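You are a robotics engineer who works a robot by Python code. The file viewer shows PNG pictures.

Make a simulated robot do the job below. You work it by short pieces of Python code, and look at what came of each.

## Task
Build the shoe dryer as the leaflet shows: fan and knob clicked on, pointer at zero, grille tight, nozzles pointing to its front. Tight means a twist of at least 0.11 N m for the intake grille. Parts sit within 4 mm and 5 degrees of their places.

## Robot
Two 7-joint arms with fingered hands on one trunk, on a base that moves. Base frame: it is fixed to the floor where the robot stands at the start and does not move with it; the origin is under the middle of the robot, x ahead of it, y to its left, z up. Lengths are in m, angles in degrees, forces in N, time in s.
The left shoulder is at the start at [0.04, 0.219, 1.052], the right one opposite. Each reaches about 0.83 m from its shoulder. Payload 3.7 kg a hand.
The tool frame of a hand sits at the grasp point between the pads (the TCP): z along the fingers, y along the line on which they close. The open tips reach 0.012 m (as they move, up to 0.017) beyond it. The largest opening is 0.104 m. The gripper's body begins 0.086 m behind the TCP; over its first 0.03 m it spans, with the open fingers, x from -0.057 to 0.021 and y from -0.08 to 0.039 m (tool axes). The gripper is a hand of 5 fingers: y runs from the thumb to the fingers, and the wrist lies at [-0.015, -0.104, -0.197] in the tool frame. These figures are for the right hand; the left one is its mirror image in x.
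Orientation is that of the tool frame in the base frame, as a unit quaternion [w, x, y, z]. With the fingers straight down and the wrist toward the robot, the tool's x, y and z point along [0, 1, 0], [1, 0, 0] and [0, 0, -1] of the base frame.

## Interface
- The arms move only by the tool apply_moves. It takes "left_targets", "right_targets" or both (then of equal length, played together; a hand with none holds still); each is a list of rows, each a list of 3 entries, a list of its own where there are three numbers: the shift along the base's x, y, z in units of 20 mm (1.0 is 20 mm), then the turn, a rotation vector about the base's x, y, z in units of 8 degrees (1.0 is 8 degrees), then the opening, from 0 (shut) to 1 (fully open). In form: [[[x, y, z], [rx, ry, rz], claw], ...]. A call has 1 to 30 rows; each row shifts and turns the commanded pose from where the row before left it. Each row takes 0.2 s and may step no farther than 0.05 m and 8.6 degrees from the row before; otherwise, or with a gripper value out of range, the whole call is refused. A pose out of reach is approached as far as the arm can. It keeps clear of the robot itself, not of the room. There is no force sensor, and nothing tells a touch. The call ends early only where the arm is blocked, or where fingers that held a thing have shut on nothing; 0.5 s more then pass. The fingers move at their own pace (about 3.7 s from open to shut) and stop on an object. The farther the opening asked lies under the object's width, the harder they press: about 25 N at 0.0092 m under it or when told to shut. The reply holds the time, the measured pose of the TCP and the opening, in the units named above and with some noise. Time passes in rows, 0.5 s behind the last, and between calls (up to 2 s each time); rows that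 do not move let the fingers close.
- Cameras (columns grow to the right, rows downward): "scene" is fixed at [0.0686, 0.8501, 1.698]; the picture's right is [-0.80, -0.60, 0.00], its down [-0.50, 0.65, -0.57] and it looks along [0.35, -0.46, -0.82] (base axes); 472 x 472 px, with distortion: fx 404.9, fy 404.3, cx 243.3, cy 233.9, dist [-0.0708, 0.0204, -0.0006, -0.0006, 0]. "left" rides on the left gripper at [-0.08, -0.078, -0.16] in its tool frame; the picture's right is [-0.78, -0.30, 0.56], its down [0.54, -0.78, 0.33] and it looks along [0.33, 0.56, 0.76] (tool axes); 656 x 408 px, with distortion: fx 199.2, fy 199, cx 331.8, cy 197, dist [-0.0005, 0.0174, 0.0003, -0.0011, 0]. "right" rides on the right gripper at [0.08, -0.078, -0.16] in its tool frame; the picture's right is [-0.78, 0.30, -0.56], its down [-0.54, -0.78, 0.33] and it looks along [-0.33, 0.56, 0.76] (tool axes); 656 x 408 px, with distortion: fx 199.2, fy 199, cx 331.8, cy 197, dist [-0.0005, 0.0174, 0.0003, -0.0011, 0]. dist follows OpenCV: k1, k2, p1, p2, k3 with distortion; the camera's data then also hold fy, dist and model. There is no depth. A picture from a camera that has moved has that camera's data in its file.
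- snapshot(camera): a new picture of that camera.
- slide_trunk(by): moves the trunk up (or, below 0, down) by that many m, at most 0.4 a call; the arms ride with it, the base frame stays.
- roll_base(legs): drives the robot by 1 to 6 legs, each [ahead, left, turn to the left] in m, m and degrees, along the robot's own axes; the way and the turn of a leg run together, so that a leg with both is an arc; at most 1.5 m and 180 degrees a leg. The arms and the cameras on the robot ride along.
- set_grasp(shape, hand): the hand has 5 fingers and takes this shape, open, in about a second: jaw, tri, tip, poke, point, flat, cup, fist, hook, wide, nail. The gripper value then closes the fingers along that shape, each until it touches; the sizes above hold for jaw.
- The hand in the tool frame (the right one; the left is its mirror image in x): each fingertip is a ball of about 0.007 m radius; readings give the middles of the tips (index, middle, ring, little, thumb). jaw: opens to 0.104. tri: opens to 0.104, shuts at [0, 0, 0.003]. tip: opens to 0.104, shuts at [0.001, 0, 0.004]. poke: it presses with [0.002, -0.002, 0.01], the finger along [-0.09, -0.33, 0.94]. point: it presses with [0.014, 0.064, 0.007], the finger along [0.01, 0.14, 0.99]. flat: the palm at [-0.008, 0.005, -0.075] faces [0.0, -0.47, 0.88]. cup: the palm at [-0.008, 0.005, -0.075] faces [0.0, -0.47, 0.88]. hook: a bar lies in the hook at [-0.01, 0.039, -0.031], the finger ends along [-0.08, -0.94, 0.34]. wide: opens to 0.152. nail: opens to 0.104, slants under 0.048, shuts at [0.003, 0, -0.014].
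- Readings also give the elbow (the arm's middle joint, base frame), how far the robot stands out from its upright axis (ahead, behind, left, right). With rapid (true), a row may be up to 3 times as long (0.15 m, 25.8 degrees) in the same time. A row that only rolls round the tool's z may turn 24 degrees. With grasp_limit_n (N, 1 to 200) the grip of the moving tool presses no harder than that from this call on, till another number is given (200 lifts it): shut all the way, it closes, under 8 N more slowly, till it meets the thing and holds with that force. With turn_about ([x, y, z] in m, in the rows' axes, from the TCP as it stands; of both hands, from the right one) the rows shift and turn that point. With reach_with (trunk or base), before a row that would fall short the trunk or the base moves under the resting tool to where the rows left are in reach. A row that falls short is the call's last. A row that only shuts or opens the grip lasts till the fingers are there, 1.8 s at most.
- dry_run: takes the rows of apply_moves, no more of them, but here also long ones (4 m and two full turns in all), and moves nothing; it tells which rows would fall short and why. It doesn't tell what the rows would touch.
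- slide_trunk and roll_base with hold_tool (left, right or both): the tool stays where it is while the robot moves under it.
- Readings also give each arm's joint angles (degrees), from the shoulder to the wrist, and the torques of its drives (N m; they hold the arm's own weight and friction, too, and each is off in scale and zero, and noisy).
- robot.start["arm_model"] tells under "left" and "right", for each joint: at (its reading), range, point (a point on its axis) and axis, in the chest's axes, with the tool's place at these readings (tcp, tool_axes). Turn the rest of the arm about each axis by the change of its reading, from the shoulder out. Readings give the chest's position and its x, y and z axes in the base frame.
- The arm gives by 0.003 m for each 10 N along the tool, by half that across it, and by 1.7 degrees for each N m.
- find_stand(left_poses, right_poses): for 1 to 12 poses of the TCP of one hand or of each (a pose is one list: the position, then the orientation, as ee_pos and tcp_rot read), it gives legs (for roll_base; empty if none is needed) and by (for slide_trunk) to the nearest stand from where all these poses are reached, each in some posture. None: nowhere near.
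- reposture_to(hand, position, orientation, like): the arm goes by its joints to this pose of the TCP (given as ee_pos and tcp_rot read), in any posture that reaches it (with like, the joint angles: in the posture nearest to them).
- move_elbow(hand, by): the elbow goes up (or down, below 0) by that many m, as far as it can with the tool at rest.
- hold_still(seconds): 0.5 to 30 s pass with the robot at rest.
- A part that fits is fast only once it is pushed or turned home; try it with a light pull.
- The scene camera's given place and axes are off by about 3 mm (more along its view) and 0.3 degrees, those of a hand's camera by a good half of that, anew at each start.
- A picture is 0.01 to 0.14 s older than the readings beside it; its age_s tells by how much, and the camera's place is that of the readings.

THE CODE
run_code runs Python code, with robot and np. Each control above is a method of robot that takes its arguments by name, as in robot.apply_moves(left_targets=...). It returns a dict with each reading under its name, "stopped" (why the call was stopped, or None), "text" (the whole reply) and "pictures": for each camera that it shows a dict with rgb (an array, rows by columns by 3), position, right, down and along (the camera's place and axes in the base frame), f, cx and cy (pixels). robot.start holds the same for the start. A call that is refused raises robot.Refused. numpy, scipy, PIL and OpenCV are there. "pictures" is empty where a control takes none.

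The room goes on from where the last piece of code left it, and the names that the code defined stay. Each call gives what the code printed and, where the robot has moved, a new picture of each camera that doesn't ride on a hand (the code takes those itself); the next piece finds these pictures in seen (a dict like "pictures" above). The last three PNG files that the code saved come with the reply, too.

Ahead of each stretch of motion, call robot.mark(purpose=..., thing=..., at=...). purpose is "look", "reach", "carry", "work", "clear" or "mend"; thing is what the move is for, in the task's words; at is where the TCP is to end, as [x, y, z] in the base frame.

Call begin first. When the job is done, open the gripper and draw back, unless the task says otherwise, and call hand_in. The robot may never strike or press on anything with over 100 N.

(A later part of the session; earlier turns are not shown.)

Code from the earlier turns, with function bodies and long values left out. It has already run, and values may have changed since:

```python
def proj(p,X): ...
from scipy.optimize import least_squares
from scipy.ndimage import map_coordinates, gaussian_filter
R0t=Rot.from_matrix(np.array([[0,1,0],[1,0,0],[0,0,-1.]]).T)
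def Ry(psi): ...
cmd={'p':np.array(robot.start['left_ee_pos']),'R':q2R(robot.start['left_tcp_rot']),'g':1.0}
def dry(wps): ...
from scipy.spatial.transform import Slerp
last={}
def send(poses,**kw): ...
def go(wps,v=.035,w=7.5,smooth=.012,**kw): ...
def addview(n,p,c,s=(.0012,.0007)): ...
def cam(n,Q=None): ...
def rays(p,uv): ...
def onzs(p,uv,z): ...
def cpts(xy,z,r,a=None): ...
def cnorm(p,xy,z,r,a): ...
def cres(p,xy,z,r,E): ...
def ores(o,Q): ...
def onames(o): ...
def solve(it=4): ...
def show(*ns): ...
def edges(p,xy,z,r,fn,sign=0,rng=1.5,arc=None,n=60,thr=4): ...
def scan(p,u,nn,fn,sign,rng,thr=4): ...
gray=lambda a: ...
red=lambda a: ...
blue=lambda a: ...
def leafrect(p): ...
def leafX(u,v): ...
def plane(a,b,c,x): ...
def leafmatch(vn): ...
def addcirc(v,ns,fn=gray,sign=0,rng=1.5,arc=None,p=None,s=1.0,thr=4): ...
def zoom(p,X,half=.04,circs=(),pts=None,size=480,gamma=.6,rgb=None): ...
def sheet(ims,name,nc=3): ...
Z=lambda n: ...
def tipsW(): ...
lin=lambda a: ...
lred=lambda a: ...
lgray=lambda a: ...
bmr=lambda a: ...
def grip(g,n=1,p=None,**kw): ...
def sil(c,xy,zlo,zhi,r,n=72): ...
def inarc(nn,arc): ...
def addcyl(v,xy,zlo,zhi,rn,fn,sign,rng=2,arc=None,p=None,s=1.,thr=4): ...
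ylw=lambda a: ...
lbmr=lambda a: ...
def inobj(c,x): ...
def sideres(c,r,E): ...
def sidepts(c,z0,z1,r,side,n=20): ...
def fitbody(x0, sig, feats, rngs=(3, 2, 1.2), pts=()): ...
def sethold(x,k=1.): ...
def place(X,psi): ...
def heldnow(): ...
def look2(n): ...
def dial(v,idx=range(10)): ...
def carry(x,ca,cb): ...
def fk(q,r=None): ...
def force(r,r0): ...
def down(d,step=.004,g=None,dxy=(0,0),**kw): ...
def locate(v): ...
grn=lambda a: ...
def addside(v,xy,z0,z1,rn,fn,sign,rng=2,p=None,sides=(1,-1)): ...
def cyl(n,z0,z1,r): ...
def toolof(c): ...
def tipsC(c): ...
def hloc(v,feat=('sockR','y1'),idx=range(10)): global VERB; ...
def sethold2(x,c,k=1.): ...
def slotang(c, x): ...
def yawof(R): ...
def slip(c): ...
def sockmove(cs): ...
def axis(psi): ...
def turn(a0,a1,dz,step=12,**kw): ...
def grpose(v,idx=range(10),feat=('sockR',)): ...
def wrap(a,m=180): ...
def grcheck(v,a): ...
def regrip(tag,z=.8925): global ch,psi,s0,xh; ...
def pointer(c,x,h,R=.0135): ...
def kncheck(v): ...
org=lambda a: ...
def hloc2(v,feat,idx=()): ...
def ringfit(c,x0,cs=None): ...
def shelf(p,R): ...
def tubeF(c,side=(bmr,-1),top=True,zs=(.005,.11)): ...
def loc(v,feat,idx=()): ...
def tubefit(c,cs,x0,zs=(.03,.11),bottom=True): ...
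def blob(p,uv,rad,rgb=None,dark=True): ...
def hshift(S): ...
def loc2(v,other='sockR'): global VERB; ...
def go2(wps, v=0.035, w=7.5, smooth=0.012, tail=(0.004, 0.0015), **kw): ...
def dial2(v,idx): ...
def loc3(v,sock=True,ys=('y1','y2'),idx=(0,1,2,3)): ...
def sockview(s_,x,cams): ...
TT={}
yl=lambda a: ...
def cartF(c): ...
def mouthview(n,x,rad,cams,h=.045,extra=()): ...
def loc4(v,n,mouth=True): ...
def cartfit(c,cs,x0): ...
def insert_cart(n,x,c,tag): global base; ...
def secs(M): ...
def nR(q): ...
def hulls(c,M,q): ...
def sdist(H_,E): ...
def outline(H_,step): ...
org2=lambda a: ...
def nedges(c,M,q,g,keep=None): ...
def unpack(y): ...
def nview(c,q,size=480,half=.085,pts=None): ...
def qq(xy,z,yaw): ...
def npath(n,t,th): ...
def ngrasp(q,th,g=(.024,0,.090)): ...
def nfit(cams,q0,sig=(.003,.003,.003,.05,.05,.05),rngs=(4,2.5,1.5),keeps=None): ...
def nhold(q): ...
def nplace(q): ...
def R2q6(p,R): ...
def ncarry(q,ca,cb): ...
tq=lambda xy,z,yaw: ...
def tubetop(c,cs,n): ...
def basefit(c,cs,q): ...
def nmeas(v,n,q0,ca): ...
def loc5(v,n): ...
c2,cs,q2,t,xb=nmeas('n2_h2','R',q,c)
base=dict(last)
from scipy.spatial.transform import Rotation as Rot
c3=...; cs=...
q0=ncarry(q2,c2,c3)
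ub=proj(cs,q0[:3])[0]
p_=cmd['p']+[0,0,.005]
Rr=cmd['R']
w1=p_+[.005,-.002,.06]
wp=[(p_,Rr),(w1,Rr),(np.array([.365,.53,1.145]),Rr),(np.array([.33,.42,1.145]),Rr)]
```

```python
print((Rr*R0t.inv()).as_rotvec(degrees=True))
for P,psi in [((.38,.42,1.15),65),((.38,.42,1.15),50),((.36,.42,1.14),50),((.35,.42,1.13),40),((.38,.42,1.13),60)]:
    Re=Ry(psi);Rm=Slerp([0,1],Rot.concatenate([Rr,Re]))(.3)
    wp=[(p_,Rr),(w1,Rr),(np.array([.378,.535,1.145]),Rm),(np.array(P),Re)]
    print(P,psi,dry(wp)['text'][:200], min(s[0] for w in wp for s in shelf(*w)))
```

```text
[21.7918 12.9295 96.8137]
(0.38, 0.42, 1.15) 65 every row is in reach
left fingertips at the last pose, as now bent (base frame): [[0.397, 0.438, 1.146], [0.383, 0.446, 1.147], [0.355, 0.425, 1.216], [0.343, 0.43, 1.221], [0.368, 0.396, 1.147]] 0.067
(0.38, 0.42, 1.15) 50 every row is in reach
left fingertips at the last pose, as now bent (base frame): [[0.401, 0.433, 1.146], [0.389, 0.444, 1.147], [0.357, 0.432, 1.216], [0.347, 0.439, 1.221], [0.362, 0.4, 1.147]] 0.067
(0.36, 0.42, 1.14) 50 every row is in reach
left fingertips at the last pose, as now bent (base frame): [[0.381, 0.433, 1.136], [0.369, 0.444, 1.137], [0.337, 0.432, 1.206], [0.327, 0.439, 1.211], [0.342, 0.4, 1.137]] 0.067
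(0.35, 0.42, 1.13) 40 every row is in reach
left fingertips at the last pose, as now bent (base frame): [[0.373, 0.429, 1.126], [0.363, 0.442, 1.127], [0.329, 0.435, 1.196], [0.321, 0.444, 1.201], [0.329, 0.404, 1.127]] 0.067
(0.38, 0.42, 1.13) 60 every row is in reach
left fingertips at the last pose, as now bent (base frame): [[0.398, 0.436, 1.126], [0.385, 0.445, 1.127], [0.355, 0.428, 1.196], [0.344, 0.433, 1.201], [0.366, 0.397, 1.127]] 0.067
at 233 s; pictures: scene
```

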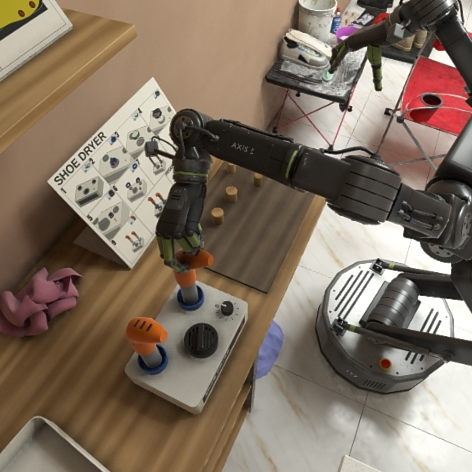

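```python
Pe=np.array([.37,.42,1.14]);Re=Ry(55);Rm=Slerp([0,1],Rot.concatenate([Rr,Re]))(.3)
robot.mark(purpose='clear',thing='right nozzle',at=[float(v) for v in Pe])
r=send([(p_,Rr,0),(p_,Rr,.54),(p_,Rr,.54)])
r=go([(w1,Rr,.54),(np.array([.378,.535,1.145]),Rm,.54),(Pe,Re,.8)],v=.028)
ch,cs=look2('final')
from PIL import Image
Image.fromarray(ch['rgb']).resize((1312,816),Image.BICUBIC).save('a.png')
Image.fromarray(cs['rgb'][225:425,100:300]).resize((1000,1000),Image.BICUBIC).save('c.png')
```

```text
t 234.4 stop None cmd [0.3813 0.5977 1.0716] err mm [-0.2 -1.4 -0.7] rot err [0.01 0.11 0.1 ] w 0.0564
  q [-26.4, 137.5, 10.5, 69.6, 92.3, -104.3, 80.5] tq [10.57, 11.08, 3.08, -4.02, -0.82, -0.3, 0.17]
t 237.5 stop None cmd [0.37 0.42 1.14] err mm [-0.5  0.4  0. ] rot err [-0.07  0.14 -0.06] w 0.0823
  q [5.4, 129.7, 23.6, 105.0, 100.3, -95.2, 76.2] tq [4.68, 9.79, 3.69, -4.03, -0.69, 0.12, 0.16]
cam in cmd frame [-0.0804 -0.0765 -0.1616] [0.3328 0.5556 0.762 ]
Traceback (most recent call last):
  File "code109", line 7, in <module>
    Image.fromarray(ch['rgb']).resize((1312,816),Image.BICUBIC).save('a.png')
    ~~~~~~~~~~~~~~~^^^^^^^^^^^
TypeError: Cannot handle this data type: (1, 1, 3), <f8
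at 238 s; pictures: scene
```

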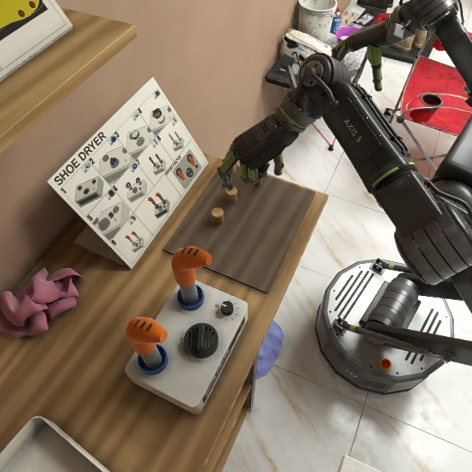

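```python
u8=lambda a:np.clip(a,0,255).astype(np.uint8)
Image.fromarray(u8(ch['rgb'])).resize((1312,816),Image.BICUBIC).save('a.png')
Image.fromarray(u8(cs['rgb'][70:425,40:300])).resize((1040,1420),Image.BICUBIC).save('c.png')
Q={}
for n in 'LR':
    for y0 in (188,196):
        Q[n]=nfit([cs],qq(TT[n],.9772,y0),(.0007,.0007,.0005,.01,.01,.1),(3,2,1.5))
sheet([nview(cs,qq(TT[n],.9772,192),650) for n in 'LR'],'b.png',2)
```

```text
nozzle [369.9 754.7 977.3  -0.1   1.1 191.1] sd [0.5 0.4 0.5 0.4 0.3 0.7] [(130, 0.32)]
nozzle [369.9 754.7 977.3  -0.1   1.1 191.2] sd [0.5 0.4 0.5 0.4 0.3 0.7] [(130, 0.33)]
nozzle [402.5 604.2 977.    0.    1.6 192.6] sd [0.5 0.4 0.6 0.4 0.3 0.9] [(141, 0.22)]
nozzle [402.5 604.2 977.   -0.    1.6 192.7] sd [0.5 0.4 0.6 0.4 0.3 0.9] [(141, 0.21)]
at 238 s; pictures: a.png, c.png, b.png
```

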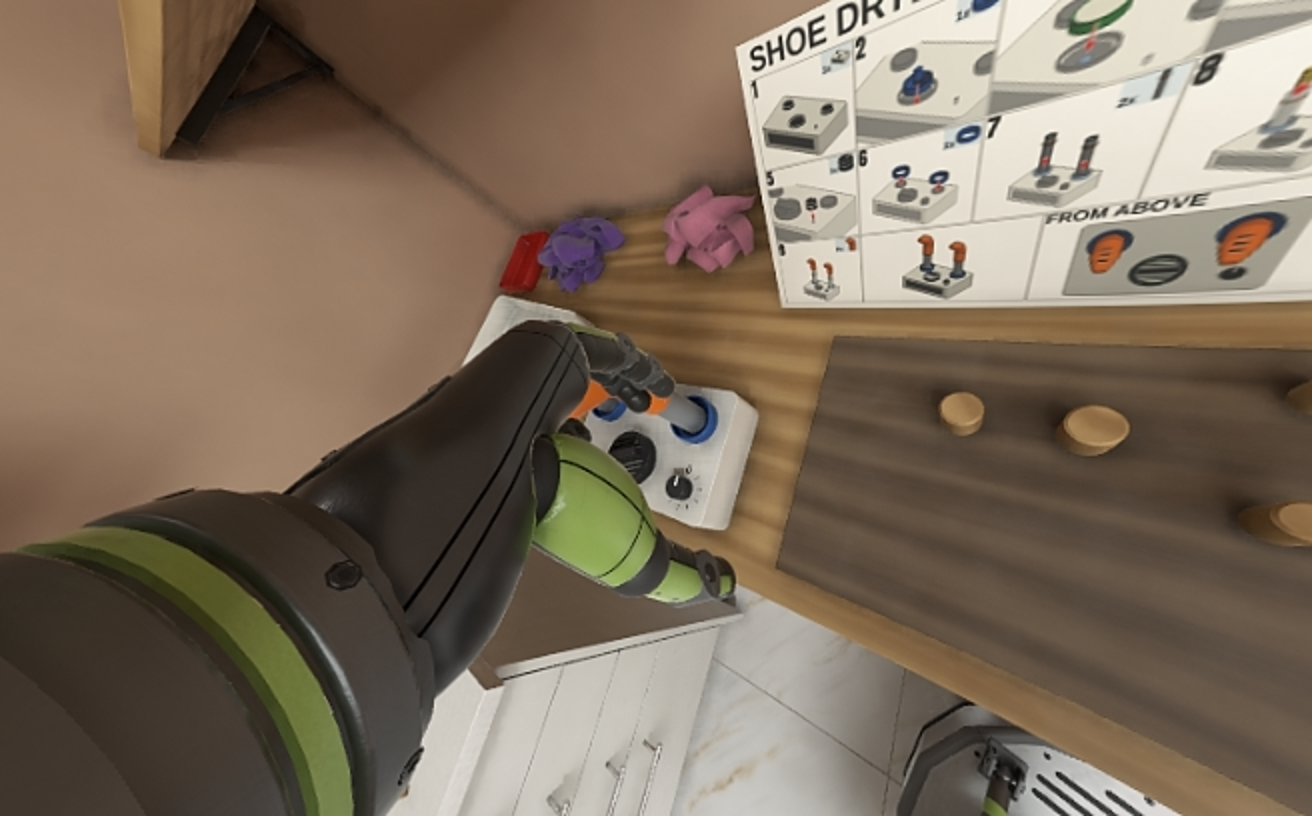

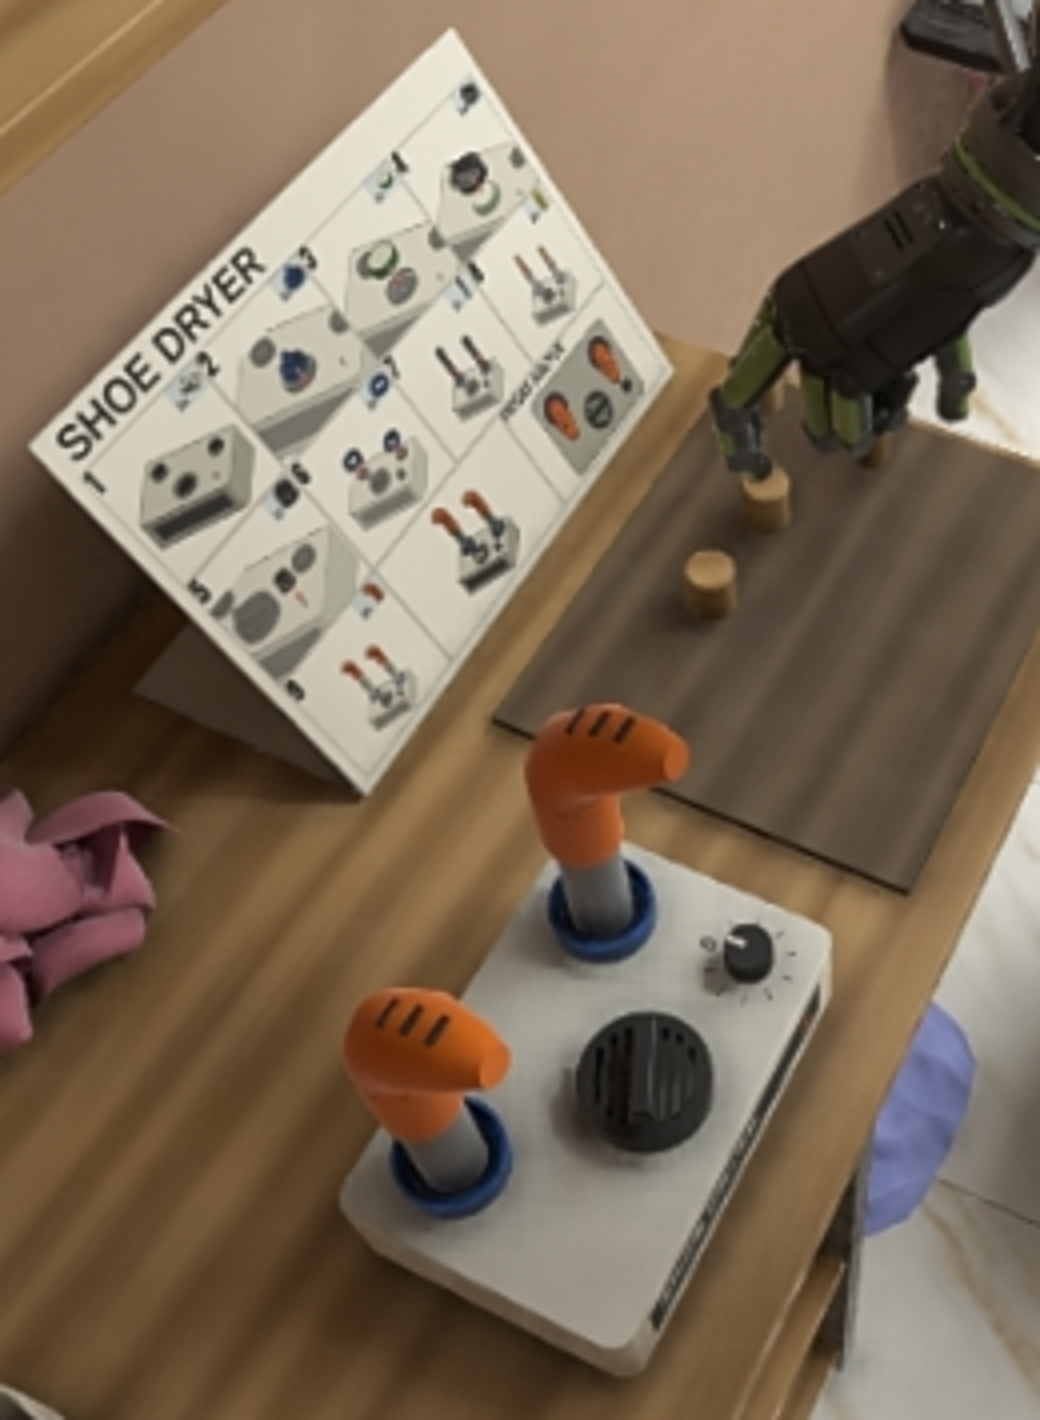

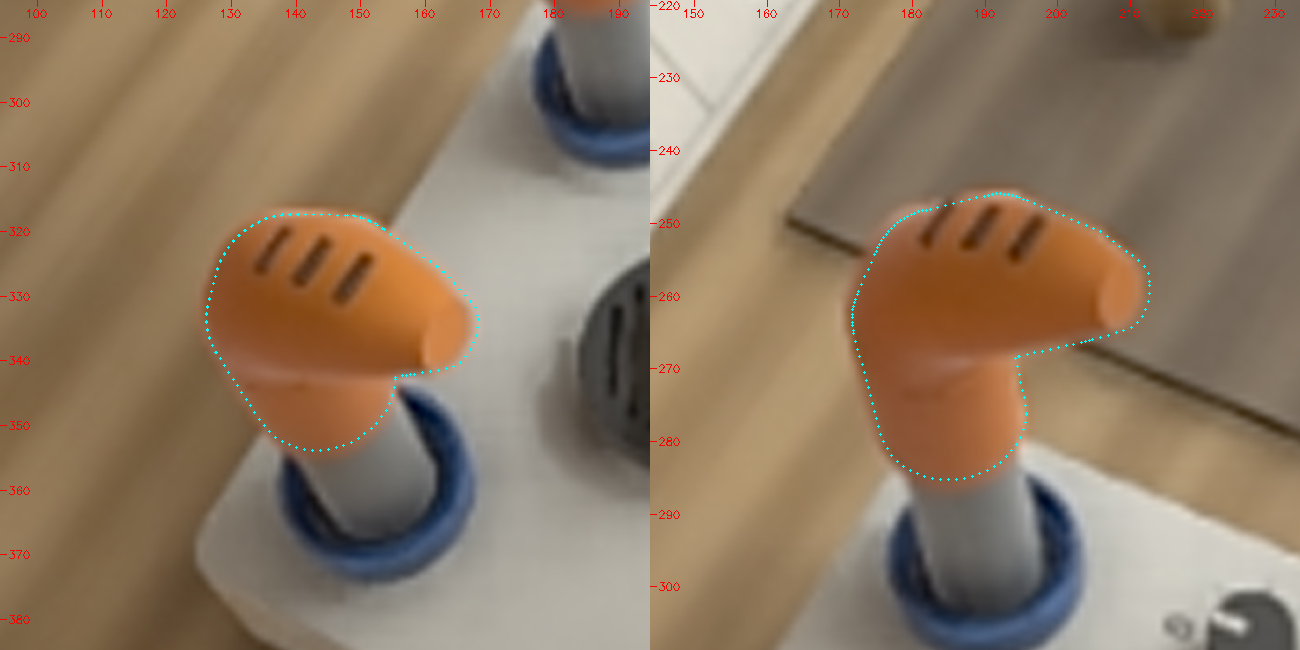

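```python
try:
    print(pointer(c3))
except Exception as ex: print(ex)
```

```text
pointer() missing 2 required positional arguments: 'x' and 'h'
at 238 s; pictures: none, as the robot has not moved
```

```python
a=np.radians(12);ex_=np.array([np.cos(a),np.sin(a),0]);ey_=np.array([-np.sin(a),np.cos(a),0])
def hit(c,uv,z):
    s=least_squares(lambda p:proj(c,np.r_[p,z])[0]-uv,[.35,.6]);return np.r_[s.x,z]
P0=hit(c3,np.array([419,278]),.8766);print(P0)
g=np.arange(-.04,.04,.0001);G1,G2=np.meshgrid(-g,-g,indexing='ij')
X=P0+G1[...,None]*ex_+G2[...,None]*ey_
u=proj(c3,X.reshape(-1,3))
im=np.stack([map_coordinates(np.asarray(c3['rgb'],float)[...,k],[u[:,1],u[:,0]],order=3).reshape(G1.shape) for k in range(3)],-1)
gr=im.mean(-1)
from scipy.ndimage import label
pc=hit(c3,np.array([413.5,274]),.8766)-P0
m=np.hypot(G1-pc@ex_,G2-pc@ey_)<.007
d=np.maximum(gr-140,0)*m;lb,n=label(d>0);k=1+np.argmax([(d*(lb==i+1)).sum() for i in range(n)]);d*=lb==k
cx,cy=(d*G1).sum()/d.sum(),(d*G2).sum()/d.sum()
print('pointer vs housing axis',np.degrees(np.angle(np.sum(d*((G1-cx)+1j*(G2-cy))**2)))/2)
Image.fromarray(u8(im)).save('a.png')
```

```text
[0.3221 0.5719 0.8766]
pointer vs housing axis 0.3286331929771071
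at 238 s; pictures: a.png
```

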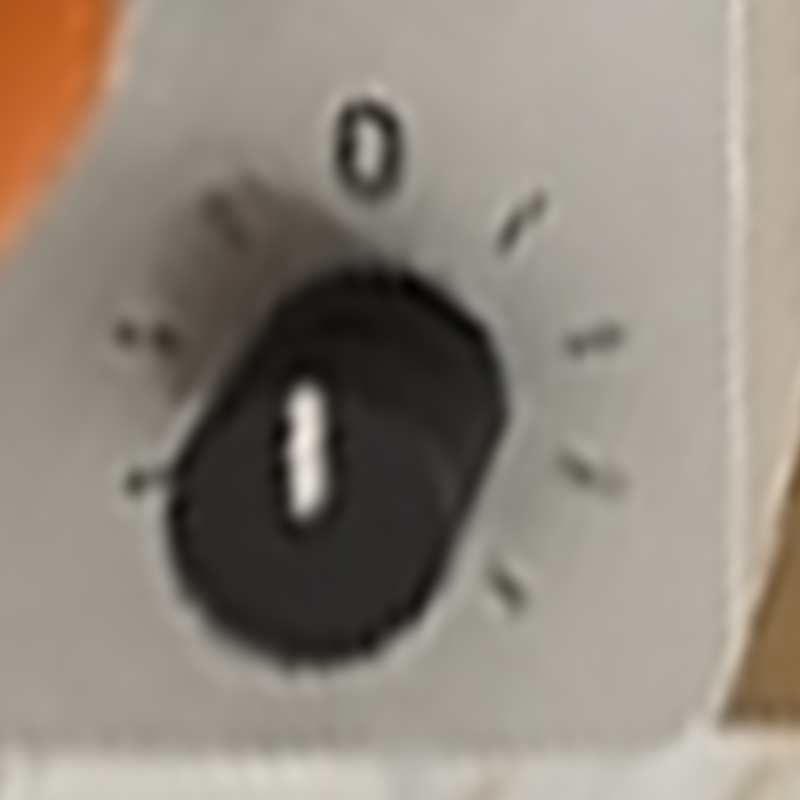

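Request:
hand_in()

```text
Handed in.
```

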